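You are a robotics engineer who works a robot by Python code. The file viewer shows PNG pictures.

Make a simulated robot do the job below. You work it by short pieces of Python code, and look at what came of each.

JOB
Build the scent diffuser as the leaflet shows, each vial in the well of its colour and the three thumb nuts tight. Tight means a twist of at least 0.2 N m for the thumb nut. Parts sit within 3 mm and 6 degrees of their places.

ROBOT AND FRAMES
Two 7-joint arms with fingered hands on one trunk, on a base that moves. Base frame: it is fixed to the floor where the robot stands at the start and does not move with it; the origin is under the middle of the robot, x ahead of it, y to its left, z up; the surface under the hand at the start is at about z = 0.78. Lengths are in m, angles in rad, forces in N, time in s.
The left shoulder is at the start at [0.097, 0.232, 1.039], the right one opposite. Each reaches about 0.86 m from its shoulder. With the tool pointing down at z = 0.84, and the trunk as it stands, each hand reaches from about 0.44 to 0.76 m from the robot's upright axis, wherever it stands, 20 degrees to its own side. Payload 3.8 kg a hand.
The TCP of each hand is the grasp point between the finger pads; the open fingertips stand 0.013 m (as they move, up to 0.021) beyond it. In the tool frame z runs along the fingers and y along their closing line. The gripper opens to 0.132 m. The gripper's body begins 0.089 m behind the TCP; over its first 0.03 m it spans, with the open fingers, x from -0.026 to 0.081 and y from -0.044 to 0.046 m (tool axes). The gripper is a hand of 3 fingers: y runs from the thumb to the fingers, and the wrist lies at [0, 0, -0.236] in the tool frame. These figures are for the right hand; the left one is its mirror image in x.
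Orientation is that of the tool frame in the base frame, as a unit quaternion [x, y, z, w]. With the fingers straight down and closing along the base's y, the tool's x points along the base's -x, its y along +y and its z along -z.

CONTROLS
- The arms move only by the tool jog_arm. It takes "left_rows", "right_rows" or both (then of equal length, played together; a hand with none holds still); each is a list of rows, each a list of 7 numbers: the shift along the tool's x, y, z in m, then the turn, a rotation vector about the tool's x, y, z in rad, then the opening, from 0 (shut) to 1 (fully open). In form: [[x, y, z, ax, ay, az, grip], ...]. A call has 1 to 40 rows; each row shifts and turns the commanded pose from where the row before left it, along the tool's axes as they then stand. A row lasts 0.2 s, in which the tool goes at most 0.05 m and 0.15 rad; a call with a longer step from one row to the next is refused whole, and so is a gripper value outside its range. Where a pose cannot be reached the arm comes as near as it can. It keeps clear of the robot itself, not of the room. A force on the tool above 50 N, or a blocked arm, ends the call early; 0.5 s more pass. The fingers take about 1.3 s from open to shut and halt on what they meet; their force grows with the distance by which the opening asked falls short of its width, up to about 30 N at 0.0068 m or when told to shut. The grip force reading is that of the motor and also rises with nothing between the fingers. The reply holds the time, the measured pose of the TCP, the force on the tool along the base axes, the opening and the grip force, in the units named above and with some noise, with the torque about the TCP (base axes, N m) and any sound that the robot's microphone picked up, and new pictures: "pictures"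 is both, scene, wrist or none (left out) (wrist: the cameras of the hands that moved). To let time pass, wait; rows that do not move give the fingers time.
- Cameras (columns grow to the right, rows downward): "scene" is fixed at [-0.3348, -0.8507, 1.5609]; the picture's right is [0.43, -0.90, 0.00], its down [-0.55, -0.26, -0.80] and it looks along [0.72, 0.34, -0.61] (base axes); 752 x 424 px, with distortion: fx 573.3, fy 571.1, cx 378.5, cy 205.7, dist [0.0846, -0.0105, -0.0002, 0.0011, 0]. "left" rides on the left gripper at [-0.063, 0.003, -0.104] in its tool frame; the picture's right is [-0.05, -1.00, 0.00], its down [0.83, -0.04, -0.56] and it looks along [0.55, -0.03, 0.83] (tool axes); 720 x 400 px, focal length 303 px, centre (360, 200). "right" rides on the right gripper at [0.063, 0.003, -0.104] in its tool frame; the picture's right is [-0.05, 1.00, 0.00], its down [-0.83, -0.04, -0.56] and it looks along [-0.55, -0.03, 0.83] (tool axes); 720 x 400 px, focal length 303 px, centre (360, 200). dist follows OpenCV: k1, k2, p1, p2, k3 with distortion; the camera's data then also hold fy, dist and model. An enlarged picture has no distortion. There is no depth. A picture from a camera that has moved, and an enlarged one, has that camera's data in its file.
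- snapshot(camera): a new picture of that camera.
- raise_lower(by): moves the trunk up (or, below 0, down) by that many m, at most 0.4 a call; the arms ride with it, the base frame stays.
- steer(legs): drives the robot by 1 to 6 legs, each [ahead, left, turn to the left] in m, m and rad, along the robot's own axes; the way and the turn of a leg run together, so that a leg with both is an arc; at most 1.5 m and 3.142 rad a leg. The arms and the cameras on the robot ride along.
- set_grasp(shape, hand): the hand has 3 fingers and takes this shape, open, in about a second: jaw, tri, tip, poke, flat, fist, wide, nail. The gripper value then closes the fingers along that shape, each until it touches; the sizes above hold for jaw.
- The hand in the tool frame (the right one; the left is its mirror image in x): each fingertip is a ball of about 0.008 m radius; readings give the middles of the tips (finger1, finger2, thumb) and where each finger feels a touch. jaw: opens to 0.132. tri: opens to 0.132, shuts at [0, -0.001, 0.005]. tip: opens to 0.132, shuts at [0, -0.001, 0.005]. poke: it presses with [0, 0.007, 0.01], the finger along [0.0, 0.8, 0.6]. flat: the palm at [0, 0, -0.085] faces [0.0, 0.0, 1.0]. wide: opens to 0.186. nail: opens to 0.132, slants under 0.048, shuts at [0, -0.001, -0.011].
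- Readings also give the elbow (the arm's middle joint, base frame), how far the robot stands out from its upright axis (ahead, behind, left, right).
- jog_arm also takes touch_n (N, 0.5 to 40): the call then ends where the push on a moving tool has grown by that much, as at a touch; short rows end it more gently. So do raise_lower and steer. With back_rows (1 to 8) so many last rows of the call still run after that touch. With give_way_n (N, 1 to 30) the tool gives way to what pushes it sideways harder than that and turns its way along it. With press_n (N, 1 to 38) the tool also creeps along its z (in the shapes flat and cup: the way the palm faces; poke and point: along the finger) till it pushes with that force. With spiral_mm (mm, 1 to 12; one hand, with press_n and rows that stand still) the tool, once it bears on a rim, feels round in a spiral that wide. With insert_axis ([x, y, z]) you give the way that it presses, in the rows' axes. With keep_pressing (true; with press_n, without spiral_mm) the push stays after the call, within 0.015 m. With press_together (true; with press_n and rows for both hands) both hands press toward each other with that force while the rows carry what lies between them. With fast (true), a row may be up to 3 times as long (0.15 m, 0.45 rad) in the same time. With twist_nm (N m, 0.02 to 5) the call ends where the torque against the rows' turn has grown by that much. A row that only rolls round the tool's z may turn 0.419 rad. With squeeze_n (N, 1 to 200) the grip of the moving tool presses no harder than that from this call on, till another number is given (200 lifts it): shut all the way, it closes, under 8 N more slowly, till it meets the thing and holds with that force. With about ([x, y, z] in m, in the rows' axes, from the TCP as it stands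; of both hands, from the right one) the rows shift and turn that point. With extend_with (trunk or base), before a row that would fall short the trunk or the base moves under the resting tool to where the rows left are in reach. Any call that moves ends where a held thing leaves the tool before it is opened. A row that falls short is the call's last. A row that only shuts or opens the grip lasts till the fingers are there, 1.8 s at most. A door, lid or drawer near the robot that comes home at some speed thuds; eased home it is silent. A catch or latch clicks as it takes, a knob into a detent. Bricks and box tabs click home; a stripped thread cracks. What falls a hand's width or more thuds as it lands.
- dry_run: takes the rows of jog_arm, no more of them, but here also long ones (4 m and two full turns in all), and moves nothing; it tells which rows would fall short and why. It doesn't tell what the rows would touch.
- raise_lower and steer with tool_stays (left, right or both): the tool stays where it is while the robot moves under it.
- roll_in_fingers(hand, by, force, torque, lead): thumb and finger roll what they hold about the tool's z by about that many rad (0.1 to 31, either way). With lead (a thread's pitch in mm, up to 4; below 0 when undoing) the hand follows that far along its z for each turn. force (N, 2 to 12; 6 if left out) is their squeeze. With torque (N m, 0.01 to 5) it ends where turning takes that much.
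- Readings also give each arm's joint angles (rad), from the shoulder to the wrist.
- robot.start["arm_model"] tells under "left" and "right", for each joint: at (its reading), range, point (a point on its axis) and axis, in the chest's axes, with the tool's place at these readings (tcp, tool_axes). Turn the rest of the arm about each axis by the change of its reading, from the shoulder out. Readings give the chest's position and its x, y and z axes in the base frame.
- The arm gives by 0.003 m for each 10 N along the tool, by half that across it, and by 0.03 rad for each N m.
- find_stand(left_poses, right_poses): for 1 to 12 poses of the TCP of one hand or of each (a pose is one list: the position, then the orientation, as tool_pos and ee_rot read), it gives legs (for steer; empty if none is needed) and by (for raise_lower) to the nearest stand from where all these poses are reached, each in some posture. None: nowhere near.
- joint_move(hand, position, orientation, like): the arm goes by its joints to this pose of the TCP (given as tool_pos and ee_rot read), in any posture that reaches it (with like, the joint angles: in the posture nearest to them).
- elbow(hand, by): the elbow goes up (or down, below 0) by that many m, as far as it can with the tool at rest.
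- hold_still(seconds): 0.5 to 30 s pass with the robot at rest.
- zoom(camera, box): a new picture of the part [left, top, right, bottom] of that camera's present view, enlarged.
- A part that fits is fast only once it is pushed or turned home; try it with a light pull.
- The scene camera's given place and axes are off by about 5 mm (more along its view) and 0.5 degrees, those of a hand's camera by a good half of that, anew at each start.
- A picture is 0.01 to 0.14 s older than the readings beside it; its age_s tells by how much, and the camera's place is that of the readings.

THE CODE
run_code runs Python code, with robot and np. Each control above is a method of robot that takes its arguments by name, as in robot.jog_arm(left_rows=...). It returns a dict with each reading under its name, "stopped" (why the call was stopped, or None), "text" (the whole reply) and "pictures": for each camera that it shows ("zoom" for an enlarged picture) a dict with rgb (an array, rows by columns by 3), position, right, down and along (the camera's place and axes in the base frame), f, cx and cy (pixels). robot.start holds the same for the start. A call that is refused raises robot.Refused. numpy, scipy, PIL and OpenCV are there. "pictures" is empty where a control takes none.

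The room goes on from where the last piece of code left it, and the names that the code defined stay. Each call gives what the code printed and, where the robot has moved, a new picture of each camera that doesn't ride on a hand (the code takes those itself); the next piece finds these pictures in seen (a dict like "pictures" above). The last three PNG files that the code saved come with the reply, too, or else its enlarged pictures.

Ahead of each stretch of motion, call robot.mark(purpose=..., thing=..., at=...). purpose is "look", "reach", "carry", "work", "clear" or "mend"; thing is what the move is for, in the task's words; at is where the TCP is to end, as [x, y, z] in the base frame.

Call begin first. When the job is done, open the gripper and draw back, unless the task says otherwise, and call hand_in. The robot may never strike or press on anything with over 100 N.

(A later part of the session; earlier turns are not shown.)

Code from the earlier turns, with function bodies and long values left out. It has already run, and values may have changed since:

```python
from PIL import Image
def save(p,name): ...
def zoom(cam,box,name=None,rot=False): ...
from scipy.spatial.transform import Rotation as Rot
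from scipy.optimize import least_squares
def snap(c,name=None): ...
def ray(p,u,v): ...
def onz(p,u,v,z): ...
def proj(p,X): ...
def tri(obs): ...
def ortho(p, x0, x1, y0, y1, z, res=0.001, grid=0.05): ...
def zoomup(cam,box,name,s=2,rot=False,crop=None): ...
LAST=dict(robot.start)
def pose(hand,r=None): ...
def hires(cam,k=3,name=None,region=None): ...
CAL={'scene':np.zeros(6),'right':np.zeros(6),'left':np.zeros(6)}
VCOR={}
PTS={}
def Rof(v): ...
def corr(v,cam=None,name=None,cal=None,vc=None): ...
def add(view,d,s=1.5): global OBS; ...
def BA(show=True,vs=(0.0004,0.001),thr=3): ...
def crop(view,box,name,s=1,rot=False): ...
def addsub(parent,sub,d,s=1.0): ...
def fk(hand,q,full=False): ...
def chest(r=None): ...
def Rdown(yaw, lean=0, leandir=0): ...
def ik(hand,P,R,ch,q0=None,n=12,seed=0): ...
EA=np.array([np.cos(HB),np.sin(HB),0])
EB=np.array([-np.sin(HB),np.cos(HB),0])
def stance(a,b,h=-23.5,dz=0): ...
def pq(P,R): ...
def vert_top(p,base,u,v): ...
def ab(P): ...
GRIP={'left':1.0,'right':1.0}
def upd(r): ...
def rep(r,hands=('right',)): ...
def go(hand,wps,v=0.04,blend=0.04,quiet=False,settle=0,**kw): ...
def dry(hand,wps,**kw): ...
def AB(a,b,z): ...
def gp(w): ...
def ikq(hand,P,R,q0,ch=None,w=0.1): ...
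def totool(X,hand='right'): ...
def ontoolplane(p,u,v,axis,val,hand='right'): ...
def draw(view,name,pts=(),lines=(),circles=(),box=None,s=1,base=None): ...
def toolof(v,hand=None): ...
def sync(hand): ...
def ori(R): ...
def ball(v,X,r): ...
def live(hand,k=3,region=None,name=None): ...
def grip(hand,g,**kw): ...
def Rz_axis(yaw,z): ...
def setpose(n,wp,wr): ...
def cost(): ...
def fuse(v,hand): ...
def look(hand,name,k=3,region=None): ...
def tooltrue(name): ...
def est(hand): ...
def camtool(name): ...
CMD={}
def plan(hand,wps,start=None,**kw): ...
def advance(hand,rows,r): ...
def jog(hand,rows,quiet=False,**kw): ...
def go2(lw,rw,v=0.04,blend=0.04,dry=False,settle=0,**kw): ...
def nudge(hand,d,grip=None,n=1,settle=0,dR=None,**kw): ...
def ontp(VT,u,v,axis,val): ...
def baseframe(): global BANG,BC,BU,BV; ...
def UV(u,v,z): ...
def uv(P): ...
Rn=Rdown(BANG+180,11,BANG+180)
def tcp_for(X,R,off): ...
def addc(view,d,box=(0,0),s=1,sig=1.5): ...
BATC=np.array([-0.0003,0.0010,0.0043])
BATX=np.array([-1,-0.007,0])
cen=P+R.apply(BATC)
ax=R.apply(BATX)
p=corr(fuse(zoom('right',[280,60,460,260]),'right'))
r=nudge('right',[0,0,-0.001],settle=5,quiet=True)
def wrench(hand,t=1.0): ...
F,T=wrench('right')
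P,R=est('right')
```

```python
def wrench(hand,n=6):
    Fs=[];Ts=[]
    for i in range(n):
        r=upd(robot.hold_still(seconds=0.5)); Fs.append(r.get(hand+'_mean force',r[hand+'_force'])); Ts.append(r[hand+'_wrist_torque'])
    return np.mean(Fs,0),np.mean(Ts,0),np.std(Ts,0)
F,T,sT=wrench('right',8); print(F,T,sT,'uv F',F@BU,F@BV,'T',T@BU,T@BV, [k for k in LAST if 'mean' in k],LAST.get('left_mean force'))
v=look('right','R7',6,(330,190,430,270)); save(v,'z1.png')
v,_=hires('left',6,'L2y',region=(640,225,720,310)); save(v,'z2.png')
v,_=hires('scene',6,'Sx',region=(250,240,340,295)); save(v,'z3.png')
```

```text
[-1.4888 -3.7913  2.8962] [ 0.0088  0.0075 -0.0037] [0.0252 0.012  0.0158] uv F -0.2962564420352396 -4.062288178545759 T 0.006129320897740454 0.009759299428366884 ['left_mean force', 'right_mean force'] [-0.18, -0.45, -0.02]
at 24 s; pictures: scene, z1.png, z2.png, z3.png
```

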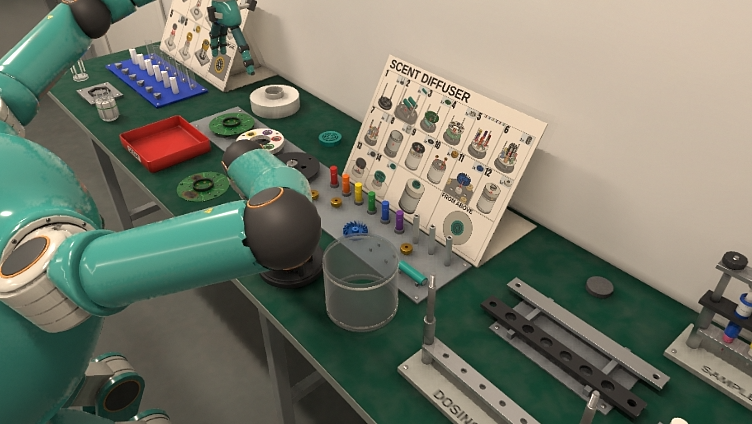

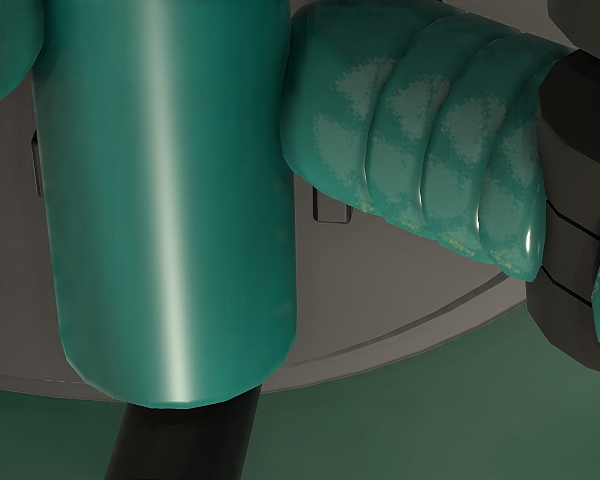

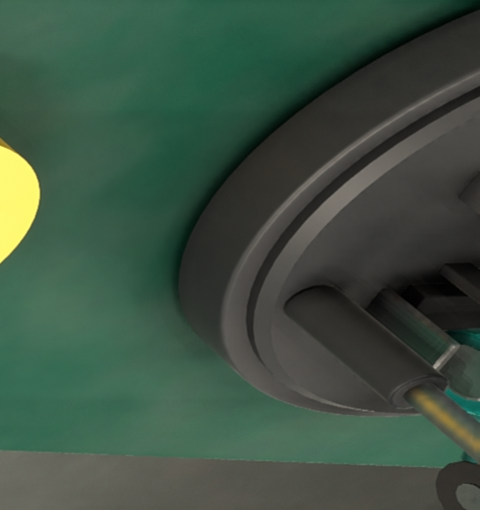

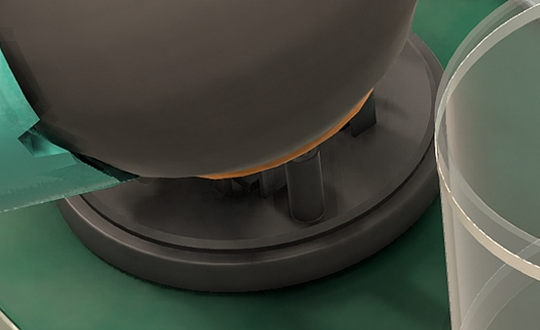

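```python
robot.mark(purpose='work',thing='first cell into its bed',at=tcp_for(UV(-0.019,0,0.81),Rn,BATC).tolist())
Pc,Rc=CMD['right']; axz=Rc.inv().apply([0,0,-1.]).tolist()
row=[float(x) for x in Rc.inv().apply(-0.0005*BV)]+[0,0,0,0.0]
r=jog('right',[row]+[[0]*7]*7,press_n=10,insert_axis=axz)
print(r['right_fingertips'],r['right_touch'],r.get('right_mean force'))
P,R=est('right'); print(uv(P+R.apply(BATC)))
p=corr(fuse(zoom('right',[280,60,460,260]),'right')); save(p,'z1.png')
```

```text
stopped: None | t 25.4
 right P [ 0.3224 -0.3441  0.8204] yaw 163.1 zaxis [ 0.188 -0.053 -0.981] F [-0.2, -4.1, 8.8] T [0.05, 0.01, 0.02] gap 0.0198 gf 14.1 q [-0.7, 2.34, 1.31, 2.29, -1.55, 1.19, 1.26]
 note: right joints allow a turn about the tool's z of: [1.745, -4.189]
[[0.0122, 0.0168, 0.0037], [-0.0114, 0.0152, 0.0034], [-0.0005, -0.0153, 0.0017]] [[0.0117, 0.01, 0.0046], [-0.0106, 0.0095, 0.0037], [-0.0001, -0.0092, 0.004]] [-0.42, -3.46, 8.21]
[-0.0185  0.0009  0.8164]
at 25 s; pictures: scene, z1.png
```

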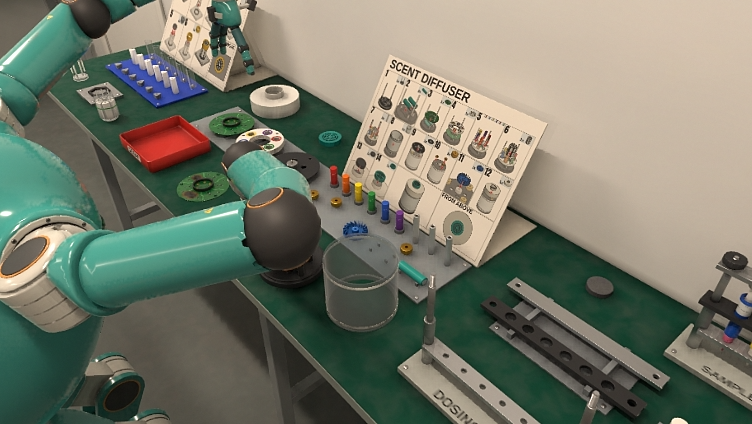

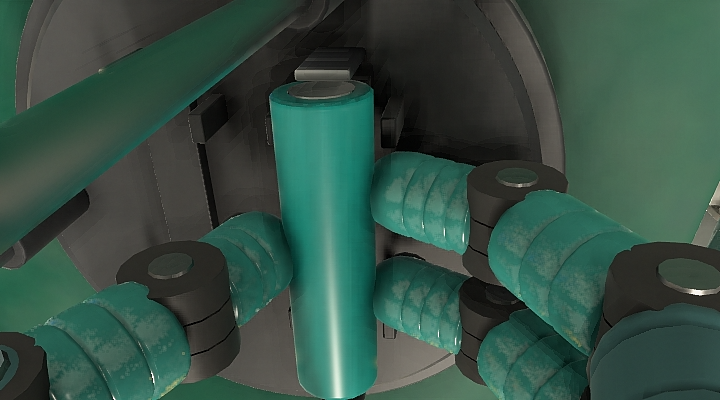

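```python
v=look('right','R8',6,(300,40,440,280)); P,R=tooltrue('R8'); cen=P+R.apply(BATC); ax=R.apply(BATX)
draw('R8','z1.png',pts=[PTS[k] for k in PTS if k[:2] in('cN','cF','pN','pF','bo')],circles=[(cen+s*.032*ax,.009,ax) for s in(-1,1)],s=0.8)
v,_=hires('left',6,'L2y',region=(660,255,720,310)); im=Image.fromarray(v['rgb']); im.resize((im.width*3,im.height*3),Image.LANCZOS).save('z2.png')
F,T,sT=wrench('right',4); print(F,T,sT,'uv F',F@BU,F@BV,'T',T@BU,T@BV)
```

```text
[-0.715 -3.69   8.9  ] [ 0.0175 -0.005  -0.01  ] [0.013  0.0112 0.0071] uv F 0.41256370746219356 -3.735922401132691 T 0.018195426851880993 0.0004200496135555127
at 27 s; pictures: scene, z1.png, z2.png
```

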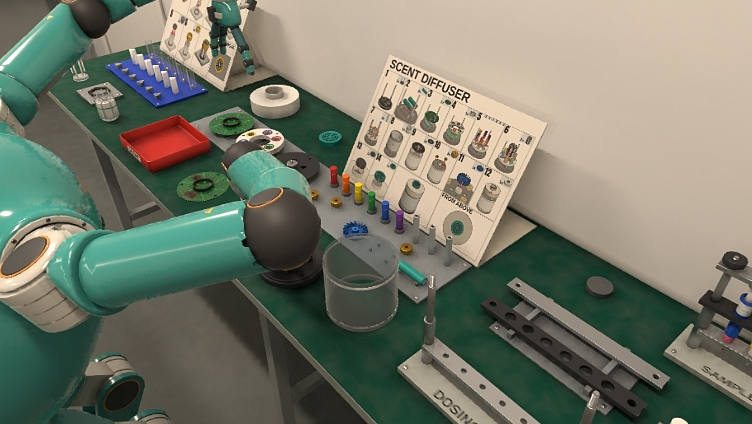

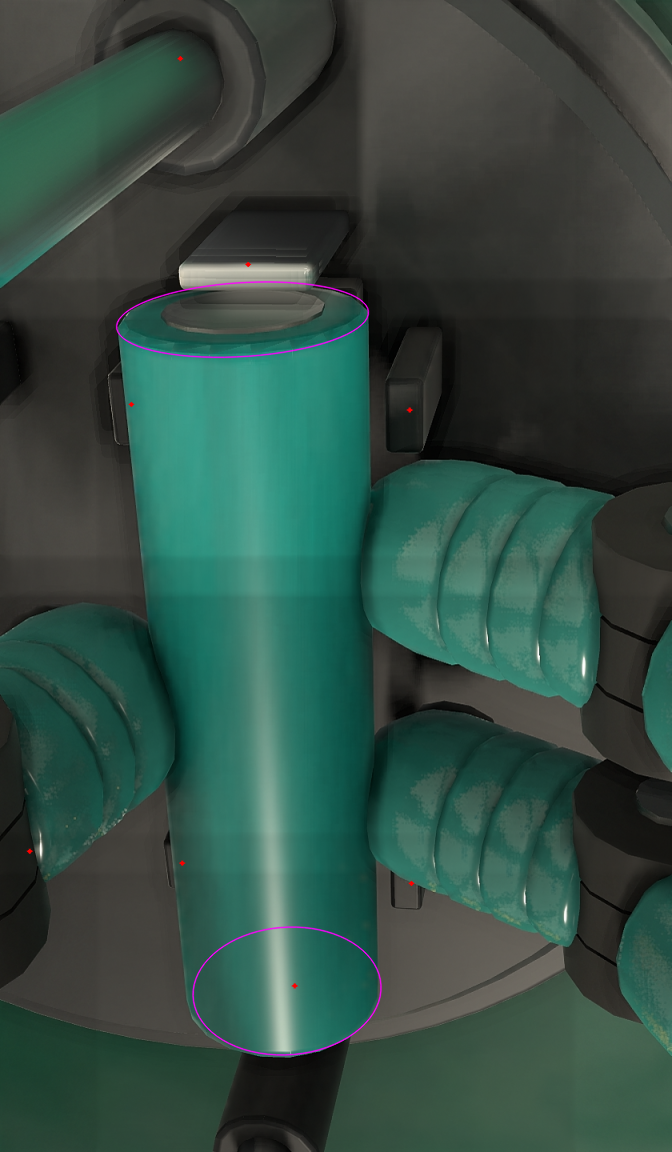

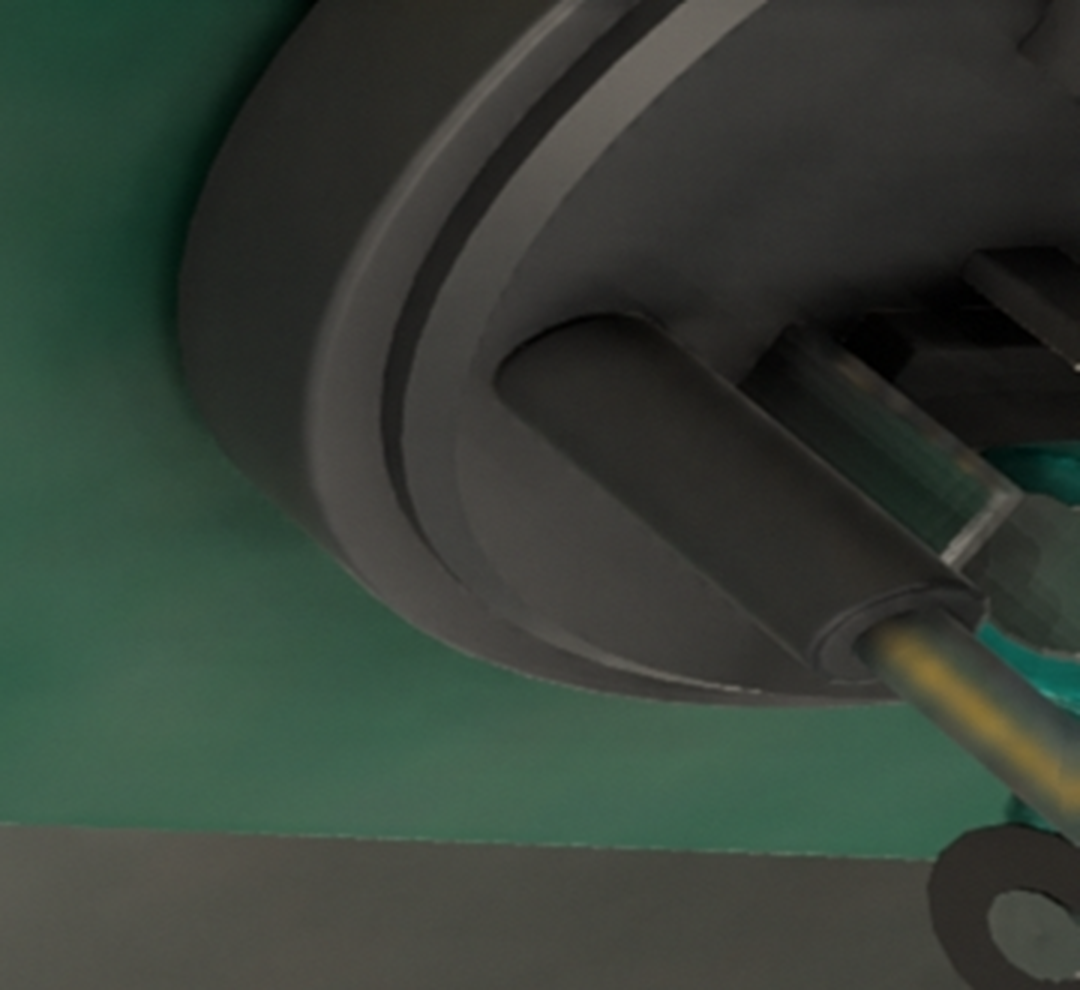

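```python
r=jog('right',[[0]*7]*10,press_n=17,insert_axis=axz,squeeze_n=28)
print(r['right_fingertips'],r['right_touch'],r.get('right_mean force'))
P,R=est('right'); print(uv(P+R.apply(BATC)))
p=corr(fuse(zoom('right',[280,50,460,280]),'right')); save(p,'z1.png')
```

```text
stopped: None | t 29.6
 right P [ 0.322  -0.3442  0.8143] yaw 163.3 zaxis [ 0.19  -0.059 -0.98 ] F [-2.5, -3.1, 17.0] T [0.02, 0.1, -0.01] gap 0.0206 gf 27.8 q [-0.71, 2.35, 1.29, 2.29, -1.58, 1.17, 1.27]
 note: right joints allow a turn about the tool's z of: [1.571, -4.189] / heard: snap
[[0.0119, 0.0145, 0.0031], [-0.0114, 0.0152, 0.0034], [0.0003, -0.0137, 0.0021]] [[0.0121, 0.0101, 0.0047], [-0.0106, 0.0111, 0.0061], [0.0004, -0.0088, 0.003]] [-1.28, -3.51, 11.93]
[-0.0183  0.0007  0.8098]
at 30 s; pictures: scene, z1.png
```

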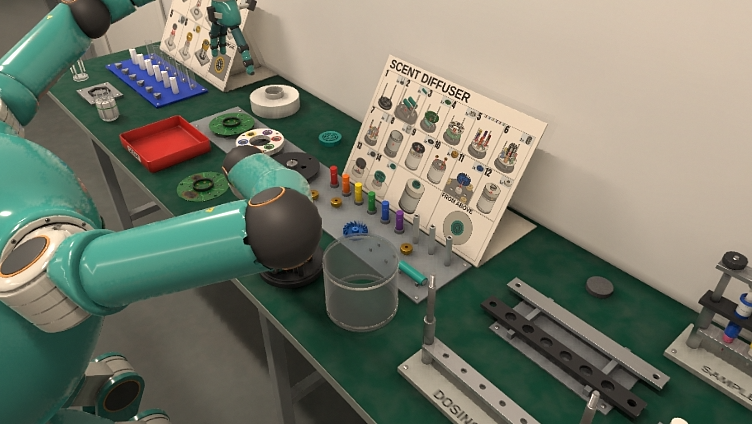

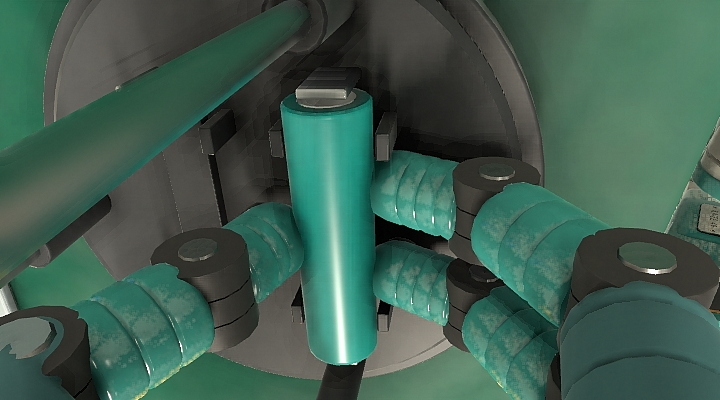

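```python
q=LAST['right_joint angles']
for n,P,R in[('bat2',AB(.6003,-.3685,.805),Rdown(66.5)),('up',UV(.019,0,.96),Rdown(BANG+90,2,BANG+180)),('bay',UV(.019,0,.82),Rdown(BANG+90,2,BANG+180))]:
    qq,e=ikq('right',P,R,q); print(n,qq.round(2),round(e,2))
Pc,Rc=CMD['right']
wps=[(Pc+[0,0,0.006],None,gp(0.027),0.006),(np.array([Pc[0],Pc[1],0.968]),None,None),(AB(0.56,-0.31,0.968),Rdown(105),gp(0.06)),(AB(.6003,-.3685,0.93),Rdown(66.5),gp(0.08)),(AB(.6003,-.3685,0.855),None,None)]
dry('right',wps,blend=[0,0.025,0.04,0.03])
```

```text
bat2 [-0.9   2.46  1.25  1.24 -1.18  1.32  1.91] 0.01
up [-0.41  2.45  1.33  1.84 -1.05  1.53  2.49] 0.0
bay [-0.67  2.47  1.24  1.99 -1.3   1.22  2.59] 0.0
23 every row is in reach
right fingertips at the last pose, as now bent (base frame): [[0.398, -0.559, 0.843], [0.42, -0.569, 0.841], [0.398, -0.59, 0.843]]
at 30 s; pictures: scene
```

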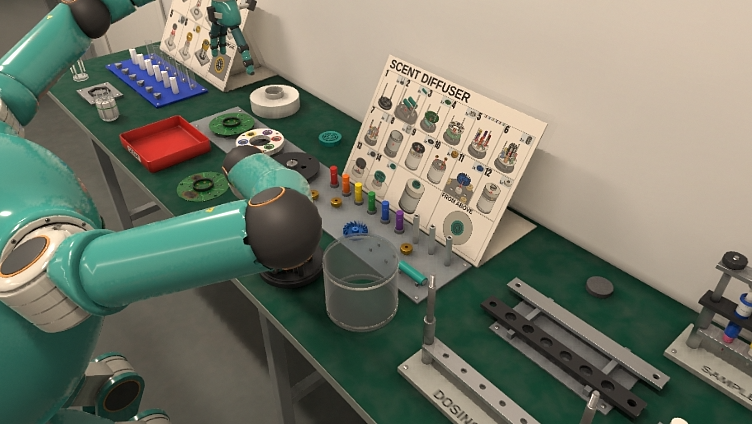

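```python
import re,ast
def cmd_from_dry(hand,setit=True):
    t=robot.dry_run(**{hand+'_rows':[[0]*6+[GRIP[hand]]]})['text']
    tips=np.array(ast.literal_eval(re.search(hand+r' fingertips[^:]*: (\[\[.*?\]\])',t).group(1))); R=CMD[hand][1]
    P=(tips-R.apply(LAST[hand+'_fingertips'])).mean(0)
    if setit: CMD[hand]=(P,R)
    return P
print(CMD['right'][0],cmd_from_dry('right',False))
CMD['right']=(cmd_from_dry('right'),Rn)
robot.mark(purpose='clear',thing='first cell',at=[float(Pc[0]),float(Pc[1]),0.96])
Pc,Rc=CMD['right']
r=jog('right',[[*map(float,Rc.inv().apply([0,0,0.005])),0,0,0,0.0],[0]*6+[gp(0.027)]],squeeze_n=20)
robot.mark(purpose='reach',thing='second cell',at=AB(.6003,-.3685,0.805).tolist())
wps=[(np.array([Pc[0],Pc[1],0.97]),None,None),(AB(0.56,-0.31,0.968),Rdown(105),gp(0.06)),(AB(.6003,-.3685,0.93),Rdown(66.5),gp(0.08)),(AB(.6003,-.3685,0.85),None,None)]
r=go('right',wps,v=0.035,blend=[0.025,0.04,0.03])
v=look('right','R9'); P,R=tooltrue('R9'); print(ab(P),P[2],ori(R),LAST['right_fingertips'])
draw('R9','z1.png',pts=[PTS[k] for k in ('nut3','sp1','sp2','sp3','scrFR','scrBR','purple')],circles=[(AB(.6003,-.3685+s*.032,.796),.009,EB) for s in(-1,1)],box=(300,0,1900,1000),s=0.85)
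v,_=hires('scene',6,'Sx',region=(250,190,370,295)); save(v,'z2.png')
```

```text
[ 0.3224 -0.3439  0.8142] [ 0.3222 -0.3434  0.8055]
stopped: None | t 30.9
 right P [ 0.3215 -0.3442  0.8142] yaw 163.3 zaxis [ 0.186 -0.057 -0.981] F [0.5, -0.6, 6.2] T [0.03, 0.1, -0.01] gap 0.0261 gf 0.0 q [-0.71, 2.35, 1.29, 2.29, -1.57, 1.17, 1.27]
 note: right joints allow a turn about the tool's z of: [1.745, -4.189]
stopped: None | t 35.8
 right P [ 0.4044 -0.5779  0.8501] yaw 67.2 zaxis [ 0.  0. -1.] F [0.7, -0.6, 0.3] T [0.03, 0.02, 0.0] gap 0.0792 gf 0.1 q [-0.78, 2.45, 1.18, 1.23, -1.13, 1.39, 1.89]
 note: right joints allow a turn about the tool's z of: [1.047, -4.887]
[ 0.6013 -0.3678] 0.8504950516855767 yaw 67.12 z [-0.0001  0.0002 -1.    ] [[0.0112, 0.0486, 0.0057], [-0.0119, 0.0479, 0.0053], [-0.0008, -0.0487, 0.0039]]
at 36 s; pictures: scene, z1.png, z2.png
```

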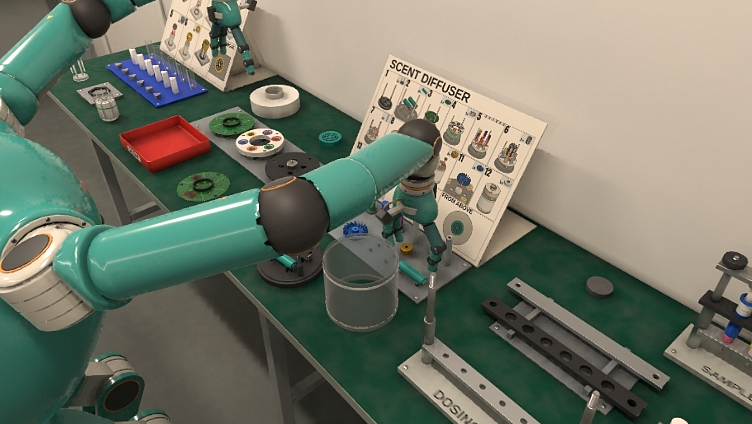

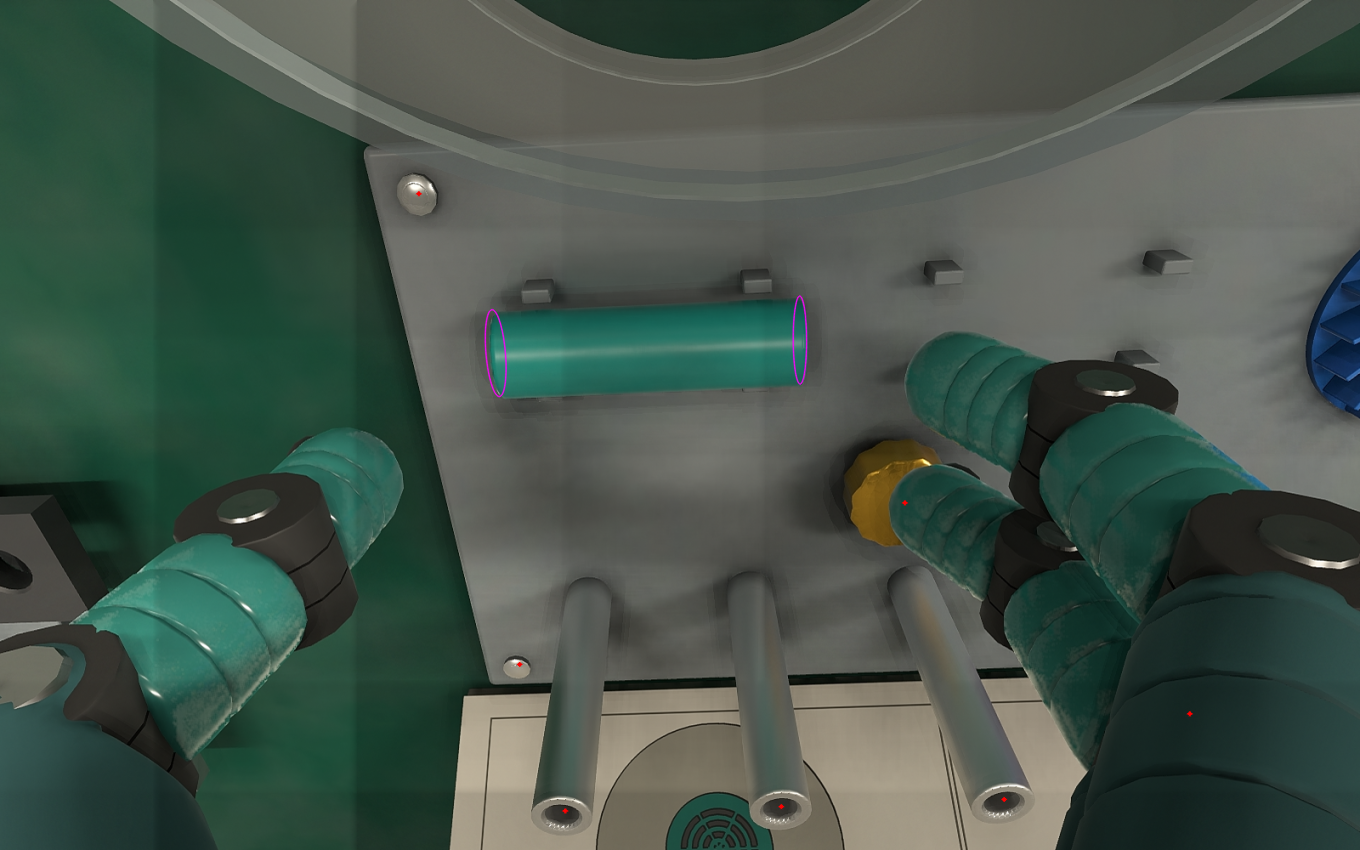

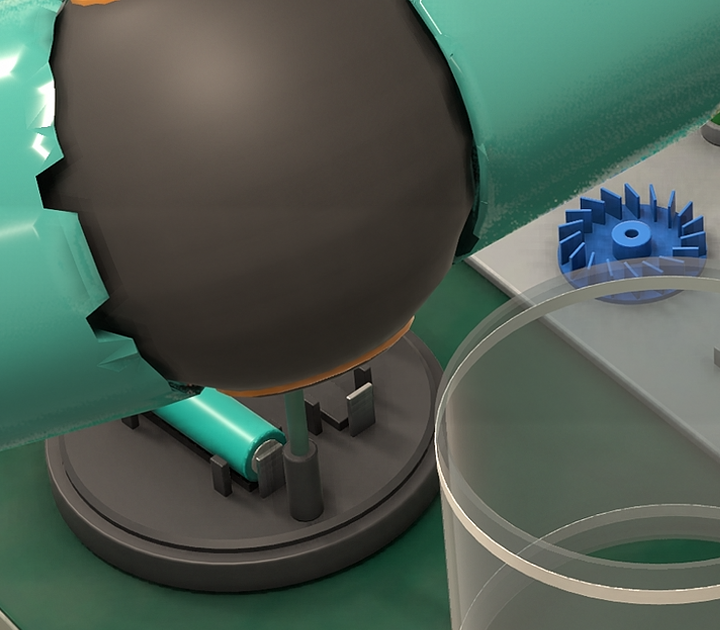

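```python
addc('R9',dict(scrFR=(417,194),scrBR=(516,667),sp3=(562,814),sp2=(779,809),sp1=(1001,803)),(300,0),0.85)
BA(show=False,vs=(0.0005,0.001)); print(VCOR['R9']*1000,CAL['right']*1000)
def fitcircle(obs,c0,r0,fixz=None,fixr=None):
    rays=[ray(p,u,w) for p,u,w in obs]
    def un(x): return x[0],x[1],(fixz if fixz is not None else x[2]),(fixr if fixr is not None else x[3])
    def res(x):
        cx,cy,z,rad=un(x); return [1000*(np.linalg.norm((o+d*(z-o[2])/d[2])[:2]-[cx,cy])-rad) for o,d in rays]+[1e-3*(x[2]-c0[2]),1e-3*(x[3]-r0)]
    s=least_squares(res,[*c0,r0],x_scale=1e-3); cx,cy,z,rad=un(s.x); return np.array([cx,cy,z]),rad,np.round(s.fun[:-2],2)
V9=corr('R9'); S2=corr('S2'); c9=lambda u,w:(V9,u/.85+300,w/.85)
print('lip',fitcircle([c9(740,217),c9(362,141),c9(1220,100),c9(1000,187),c9(200,60),(S2,1042,654),(S2,891,765),(S2,1196,765),(S2,1040,862),(S2,950,678),(S2,1140,680)],(0.305,-0.52,0.89),0.065))
V9=corr('R9'); z=0.796
print([ab(onz(V9,u/.85+300,w/.85,z)) for u,w in[(497,356),(802,342)]],[ab((onz(V9,u/.85+300,a/.85,z)+onz(V9,u/.85+300,b/.85,z))/2) for u,a,b in[(520,311,397),(780,299,386)]])
print(ab(tooltrue('R9')[0]),ori(tooltrue('R9')[1]))
```

```text
[-0.0526  0.2291 -0.2495  0.1055  0.1927  0.3269] [ 3.2921 -1.544   3.1683  3.7789 -2.26    4.8369]
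lip (array([ 0.3062, -0.5191,  0.8925]), np.float64(0.0648814086637232), array([-0.35,  0.27,  0.24,  0.17,  0.62,  0.53,  0.07,  0.47, -0.44,  0.11, -1.69]))
[array([ 0.6005, -0.4002]), array([ 0.6003, -0.3357])] [array([ 0.6006, -0.3953]), array([ 0.6005, -0.3403])]
[ 0.6012 -0.3676] yaw 67.14 z [-0.0003  0.0003 -1.    ]
at 36 s; pictures: none, as the robot has not moved
```

```python
CMD['right']=(tooltrue('R9')[0],Rdown(67.14))
Pg=AB(.6005,-.3683,.8055)
robot.mark(purpose='reach',thing='second cell',at=Pg.tolist())
rows=plan('right',[(Pg+[0,0,.02],Rdown(66.5),gp(.076)),(Pg,None,gp(.073))],v=0.02)+[[0]*7]
r=jog('right',rows,squeeze_n=24); print(r['right_fingertips'],r.get('right_touch'))
v=look('right','R10',4,(210,40,540,260)); P,R=tooltrue('R10'); print(ab(P),P[2],ori(R))
draw('R10','z1.png',pts=[PTS[k] for k in ('nut3','scrFR')],circles=[(AB(.6005,-.368+s*.032,.796),.009,EB) for s in(-1,1)],s=0.9)
```

```text
stopped: None | t 38.0
 right P [ 0.4057 -0.5788  0.8067] yaw 66.6 zaxis [ 0.002 -0.    -1.   ] F [0.0, -1.0, 2.2] T [0.08, 0.0, -0.01] gap 0.0551 gf 23.8 q [-0.89, 2.47, 1.21, 1.23, -1.15, 1.3, 1.9]
 note: right joints allow a turn about the tool's z of: [1.222, -4.887]
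[[0.0117, 0.0396, 0.0058], [-0.012, 0.0336, 0.0044], [-0.0001, -0.0363, 0.0042]] [[0.009, 0.0346, 0.0052], [-0.006, 0.0331, 0.0081], [0.0005, -0.0306, 0.0041]]
[ 0.6035 -0.3688] 0.8071926681528471 yaw 66.53 z [ 0.0013 -0.0005 -1.    ]
at 38 s; pictures: scene, z1.png
```

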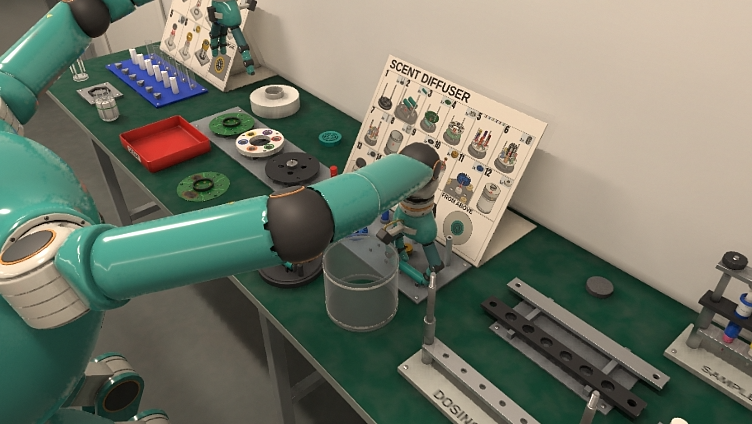

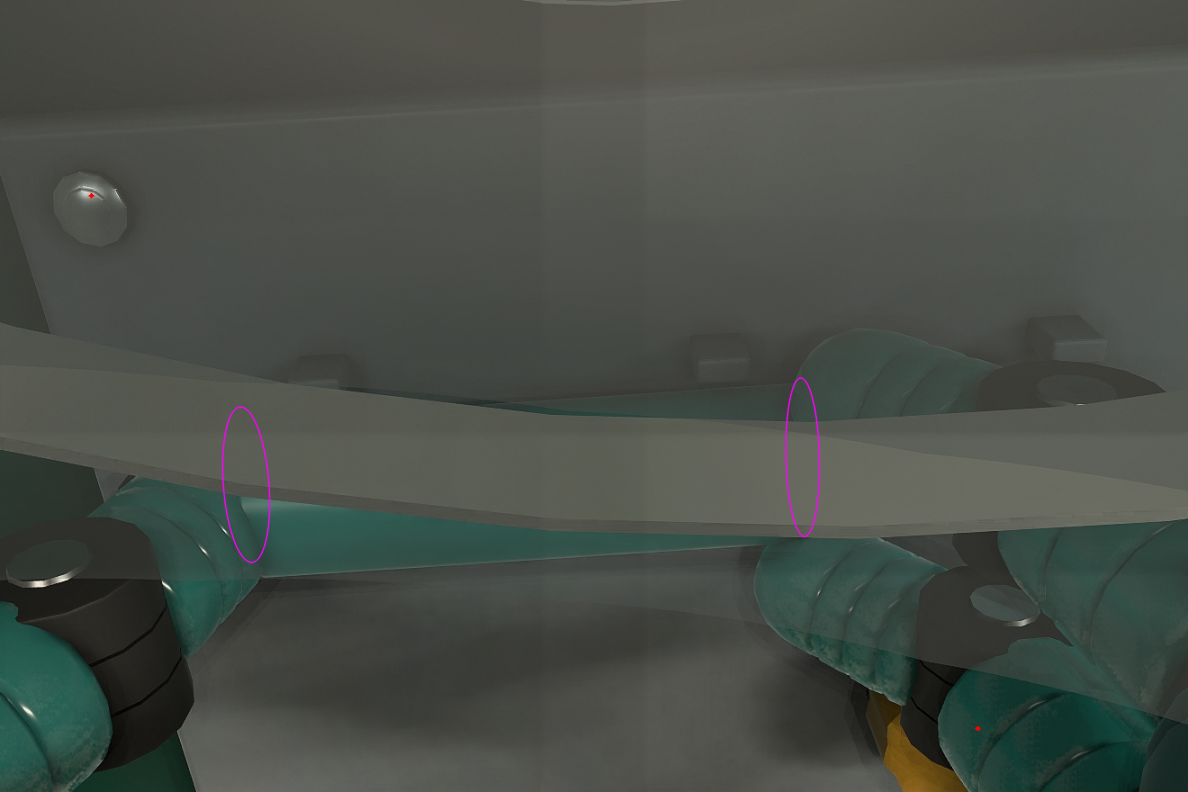

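```python
robot.mark(purpose='mend',thing='second cell',at=AB(.6005,-.3683,.8045).tolist())
d=CMD['right'][1].inv().apply(-0.0017*EA+[0,0,-0.001])
r=jog('right',[[0]*6+[gp(.073)],[*map(float,d),0,0,0,gp(.073)]],quiet=True)
v=look('right','R10',4,(210,40,540,260)); P,R=tooltrue('R10'); print(ab(P),P[2],ori(R),LAST['right_fingertips'])
draw('R10','z1.png',pts=[PTS[k] for k in ('nut3','scrFR')],circles=[(AB(.6005,-.368+s*.032,.796),.009,EB) for s in(-1,1)],s=0.8)
```

```text
[ 0.601  -0.3686] 0.8054455706759066 yaw 66.52 z [ 0.0005  0.0014 -1.    ] [[0.0122, 0.0454, 0.0054], [-0.0121, 0.0445, 0.0053], [-0.0001, -0.0448, 0.0045]]
at 40 s; pictures: scene, z1.png
```

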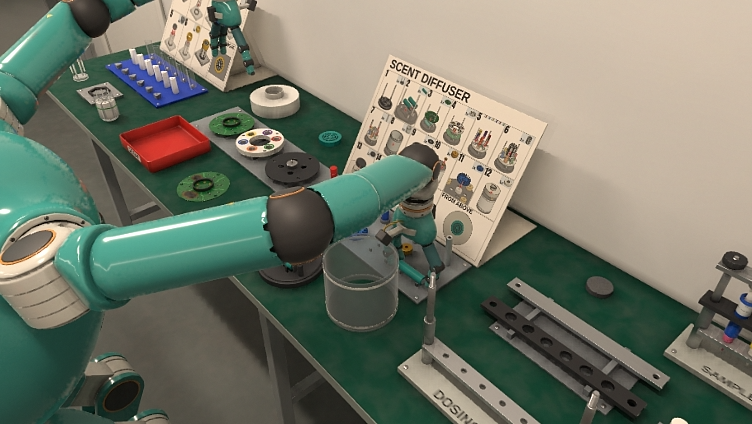

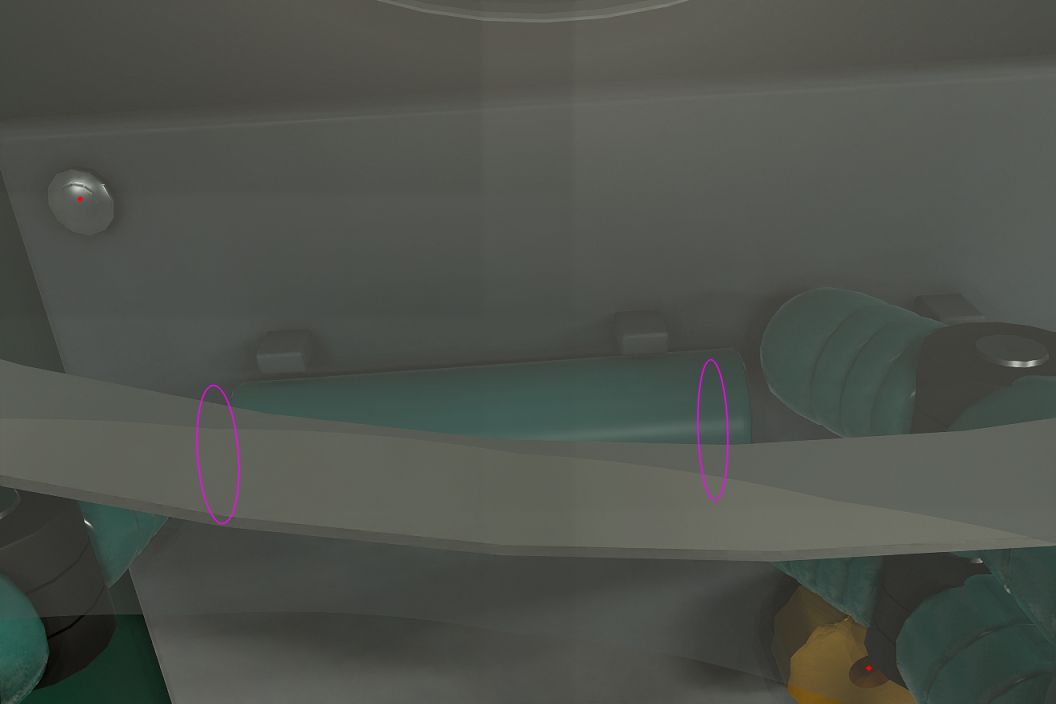

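```python
d=CMD['right'][1].inv().apply(-0.0011*EA+0.0024*EB+[0,0,-0.001])
r=jog('right',[[*map(float,d),0,0,0,gp(.073)],[0]*6+[gp(.073)],[0]*7],squeeze_n=14); print(r['right_fingertips'],r.get('right_touch'))
v=look('right','R10',4,(210,40,540,260)); P,R=tooltrue('R10'); print(ab(P),P[2],ori(R))
draw('R10','z1.png',pts=[PTS[k] for k in ('nut3','scrFR')],circles=[(AB(.5997,-.3655+s*.032,.796),.009,EB) for s in(-1,1)],s=0.7)
```

```text
stopped: None | t 41.2
 right P [ 0.4026 -0.5748  0.8044] yaw 66.6 zaxis [ 0.     0.002 -1.   ] F [-0.4, 0.5, -0.1] T [0.03, 0.0, 0.04] gap 0.0583 gf 14.5 q [-0.89, 2.46, 1.2, 1.26, -1.16, 1.29, 1.92]
 note: right joints allow a turn about the tool's z of: [1.047, -4.887]
[[0.0115, 0.0356, 0.0054], [-0.0123, 0.0394, 0.0052], [-0.0001, -0.038, 0.004]] [[0.0075, 0.0334, 0.0072], [-0.0106, 0.0328, 0.0065], [0.0003, -0.031, 0.0041]]
[ 0.5986 -0.3665] 0.8040243660278709 yaw 66.51 z [ 0.0004  0.0026 -1.    ]
at 41 s; pictures: scene, z1.png
```

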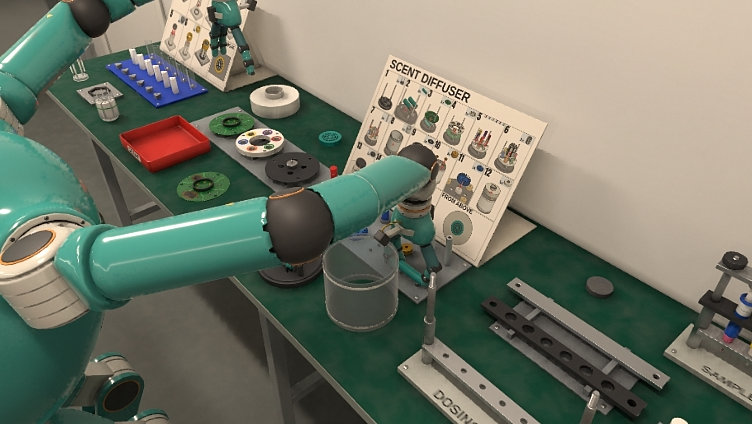

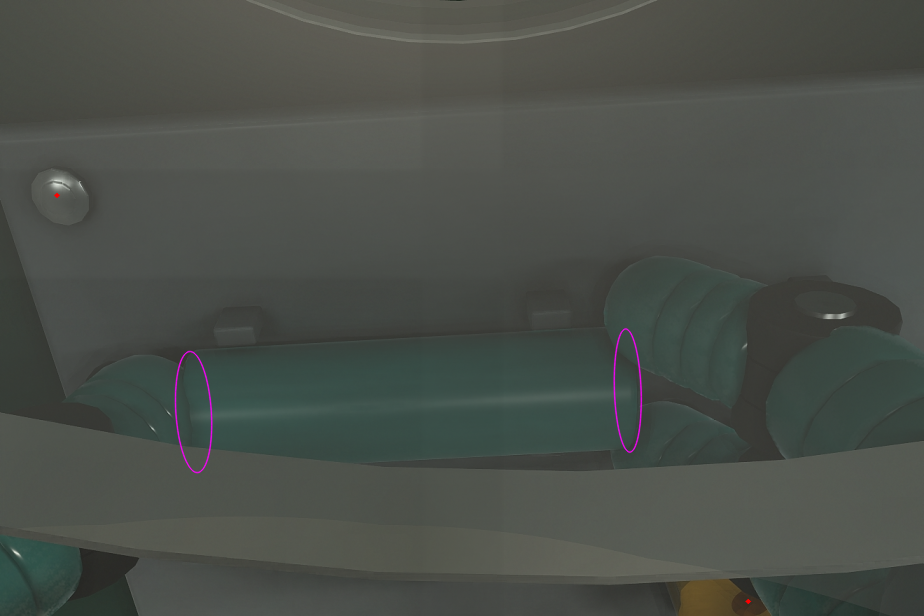

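```python
Rf=Rdown(BANG+90,1.5,BANG+180); B2C=np.array([-0.001,0.001,0.008])
Ph=tcp_for(UV(0.019,0.001,0.838),Rf,B2C); Pc=CMD['right'][0]
robot.mark(purpose='carry',thing='second cell',at=tcp_for(UV(0.019,0.001,0.818),Rf,B2C).tolist())
wps=[(Pc+[0,0,0.012],None,None,0.012),(np.array([Pc[0],Pc[1],0.968]),None,None),(np.array([Ph[0],Ph[1],0.968]),Rf,None),(Ph,None,None,0.025)]
r=go('right',wps,v=0.032,blend=[0,0.05,0.025]); print(r['right_fingertips'],r.get('right_touch'))
v=look('right','R11'); P,R=tooltrue('R11'); print(uv(P),ori(R))
cen=P+R.apply(B2C); ax=R.apply([0,1,0])
draw('R11','z1.png',pts=[PTS[k] for k in PTS if k[:2] in('cN','cF','pN','pF','bo')],circles=[(cen+s*.032*ax,.009,ax) for s in(-1,1)],box=(400,0,1800,900),s=1)
```

```text
stopped: None | t 45.4
 right P [ 0.3552 -0.3555  0.843 ] yaw 72.5 zaxis [ 0.022 -0.003 -1.   ] F [0.8, 0.3, 0.1] T [0.01, -0.01, 0.01] gap 0.0532 gf 14.5 q [-0.61, 2.46, 1.23, 1.98, -1.23, 1.26, 2.57]
 note: right joints allow a turn about the tool's z of: [0.524, -5.585]
[[0.0114, 0.0295, 0.0049], [-0.0117, 0.0402, 0.0058], [-0.0002, -0.0357, 0.0042]] [[0.0049, 0.0291, 0.0072], [-0.0104, 0.0358, 0.0065], [0.0, -0.0291, 0.0041]]
[ 0.0169 -0.0007  0.8441] yaw 72.47 z [ 0.0219 -0.0037 -0.9998]
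at 45 s; pictures: scene, z1.png
```

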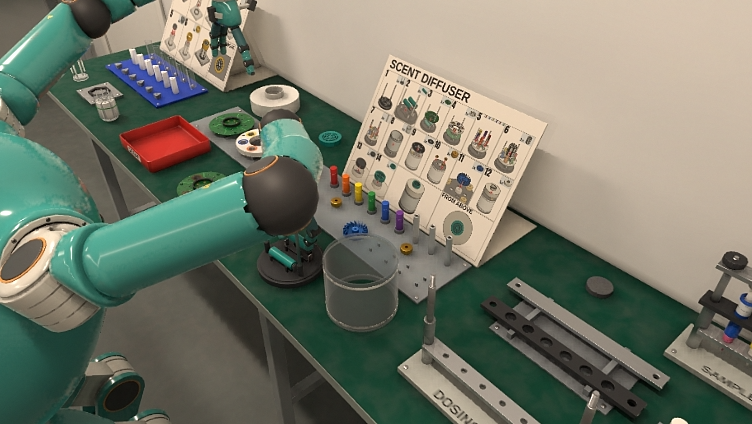

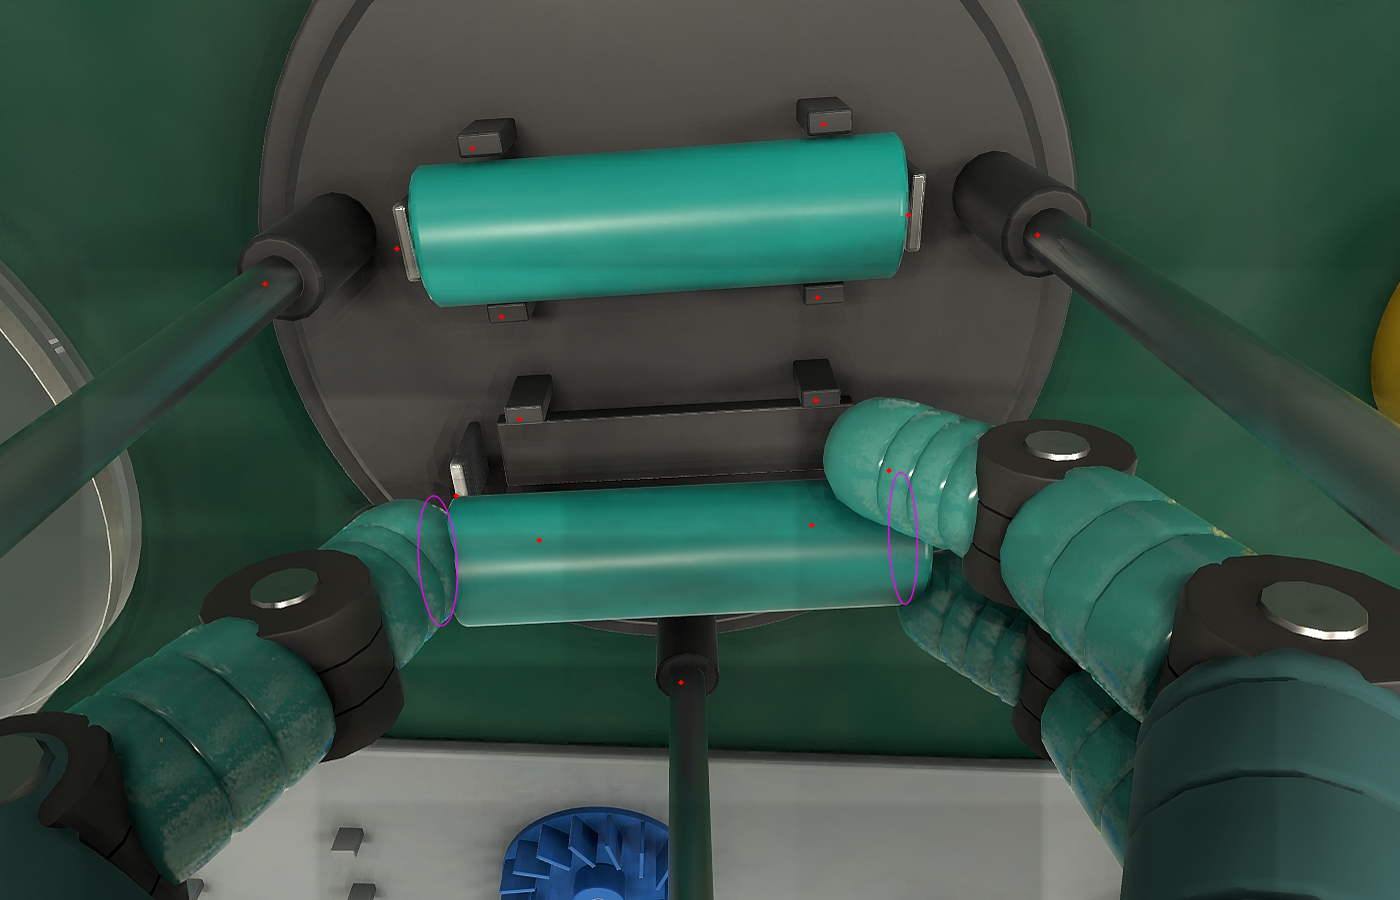

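```python
BM={'rodA':(-.0178,.0489,.9293),'rodB':(.052,0,.9293),'rodC':(-.0178,-.0489,.9293),'bosA':(-.0178,.0489,.824),'bosB':(.052,0,.824),'bosC':(-.0178,-.0489,.824),
'cNL':(-.019,.0345,.814),'cNR':(-.019,-.0345,.814),'cFL':(.019,.0345,.814),'cFR':(.019,-.0345,.814),
'pN1':(-.0078,.023,.8104),'pN2':(-.0078,-.023,.8104),'pN3':(-.0302,.023,.8104),'pN4':(-.0302,-.023,.8104),'pF1':(.0302,.023,.8104),'pF2':(.0302,-.023,.8104),'pF3':(.0078,.023,.8104),'pF4':(.0078,-.023,.8104)}
def setbase(c,ang):
    global BC,BU,BV,BANG
    BC=np.array([c[0],c[1],0]); BANG=ang; a=np.radians(ang); BU=np.array([np.cos(a),np.sin(a),0]); BV=np.array([-np.sin(a),np.cos(a),0])
def fitrigid(V,model,d,c0,ang0,box=(0,0),s=1,dzs=0.001):
    ks=list(d); U=np.array([[(d[k][0]+.5)/s-.5+box[0],(d[k][1]+.5)/s-.5+box[1]] for k in ks]); M=np.array([model[k] for k in ks])
    def res(x):
        X=Rot.from_euler('z',x[3]).apply(M)+x[:3]; return np.concatenate([(proj(V,X)-U).ravel(),[x[2]/dzs,(x[3]-np.radians(ang0))/0.05]])
    o=least_squares(res,[c0[0],c0[1],0,np.radians(ang0)],x_scale=[1e-3,1e-3,1e-3,1e-2],loss='soft_l1',f_scale=1.5)
    print('fit',o.x[:3],'ang %.2f'%np.degrees(o.x[3]),'res',dict(zip(ks,np.linalg.norm(o.fun[:-2].reshape(-1,2),axis=1).round(1).tolist())))
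    return o.x[:3],np.degrees(o.x[3])
def fitcyl(V,sil,ends,c0,ax0,rad,half):
    rs=[ray(V,*p) for p in sil]; es=[(ray(V,*p),sg) for p,sg in ends]
    e1=np.cross(ax0,[0.1,0.2,1.]); e1/=np.linalg.norm(e1); e2=np.cross(ax0,e1)
    def un(x): a=np.array(ax0)+x[3]*e1+x[4]*e2; return x[:3],a/np.linalg.norm(a)
    def res(x):
        c,a=un(x); r=[]
        for o,d in rs: n=np.cross(d,a); r.append(abs((c-o)@n)/np.linalg.norm(n)-rad)
        for (o,d),sg in es:
            t=np.linspace(0,2*np.pi,90)[:,None]; f1=np.cross(a,d); f1/=np.linalg.norm(f1); pts=c+sg*half*a+rad*0.93*(np.cos(t)*f1+np.sin(t)*np.cross(a,f1))
            n=a-(a@d)*d; n/=np.linalg.norm(n); r.append(np.max(sg*(pts-o)@n))
        return np.concatenate([np.array(r)*1e4,x[3:]*10])
    o=least_squares(res,[*c0,0,0],x_scale=[1e-3]*3+[1e-2]*2); print('cyl res',o.fun.round(1)); return un(o.x)
V=corr('R11')
c,ang=fitrigid(V,BM,dict(pN4=(481,144),pN3=(830,120),pN2=(508,312),pN1=(824,294),pF4=(525,414),pF3=(822,396),cNR=(407,242),cNL=(916,212),bosA=(1046,230),bosC=(273,278),bosB=(687,676)),BC,BANG,(400,0))
setbase(c,ang)
cen,ax=fitcyl(V,[(870,496),(1220,479),(870,627),(1290,605)],[((851,560),-1),((1332,545),1)],cen,ax,0.009,0.0322)
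print(uv(cen),ax@BU,ax@BV,ax[2],'tool',R.inv().apply(cen-P))
c1,a1=fitcyl(V,[(830,166),(1290,133),(850,306),(1280,277)],[((810,225),-1),((1309,195),1)],UV(-.019,0,.81),BV,0.009,0.0322); print('cell 1',uv(c1),a1@BU,a1[2])
draw('R11','z1.png',pts=[UV(*BM[k])+[0,0,c[2]] for k in BM],circles=[(cen+s*.032*ax,.009,ax) for s in(-1,1)],box=(700,300,1500,750),s=1.2)
```

```text
fit [ 0.34   -0.3484 -0.0007] ang -17.48 res {'pN4': 1.8, 'pN3': 0.8, 'pN2': 0.2, 'pN1': 0.8, 'pF4': 2.2, 'pF3': 1.8, 'cNR': 0.8, 'cNL': 0.3, 'bosA': 3.0, 'bosC': 6.3, 'bosB': 3.2}
cyl res [0.7 2.9 1.2 2.4 1.  1.  0.6 0.9]
[0.0203 0.002  0.833 ] 0.05498826118662579 0.9947265261713201 -0.08657614719314632 tool [-0.0032  0.004   0.0111]
cyl res [ 0.2  0.1  0.2  0.1  0.1  0.1 -0.1  0.1]
cell 1 [-0.019   0.0001  0.8104] -0.006503698447931513 -0.0057568260023074785
at 45 s; pictures: z1.png
```

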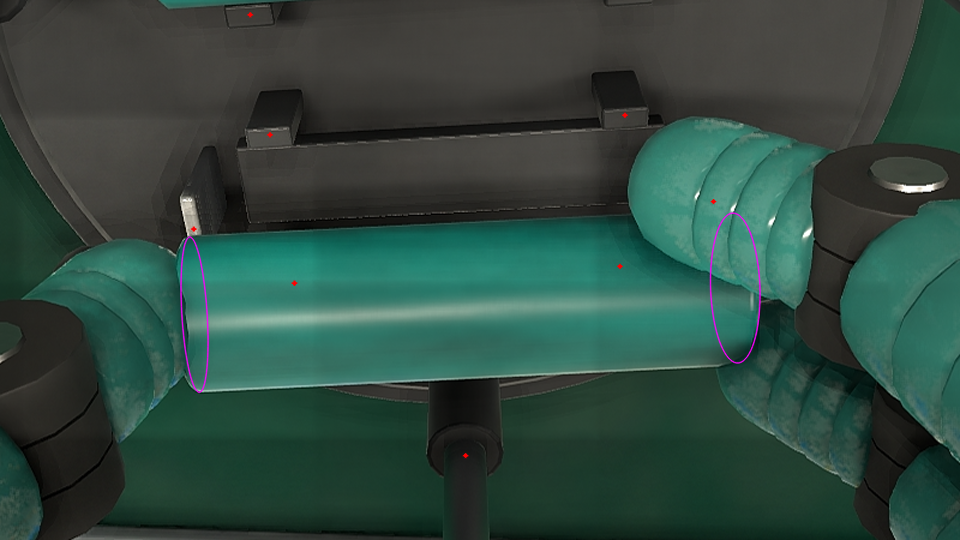

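```python
v,_=hires('scene',6,'Sx',region=(255,215,335,285))
draw('Sx','z1.png',pts=[UV(*BM[k]) for k in BM],circles=[(cen+s*.032*ax,.009,ax) for s in(-1,1)],s=2.2)
```

```text
at 45 s; pictures: z1.png
```

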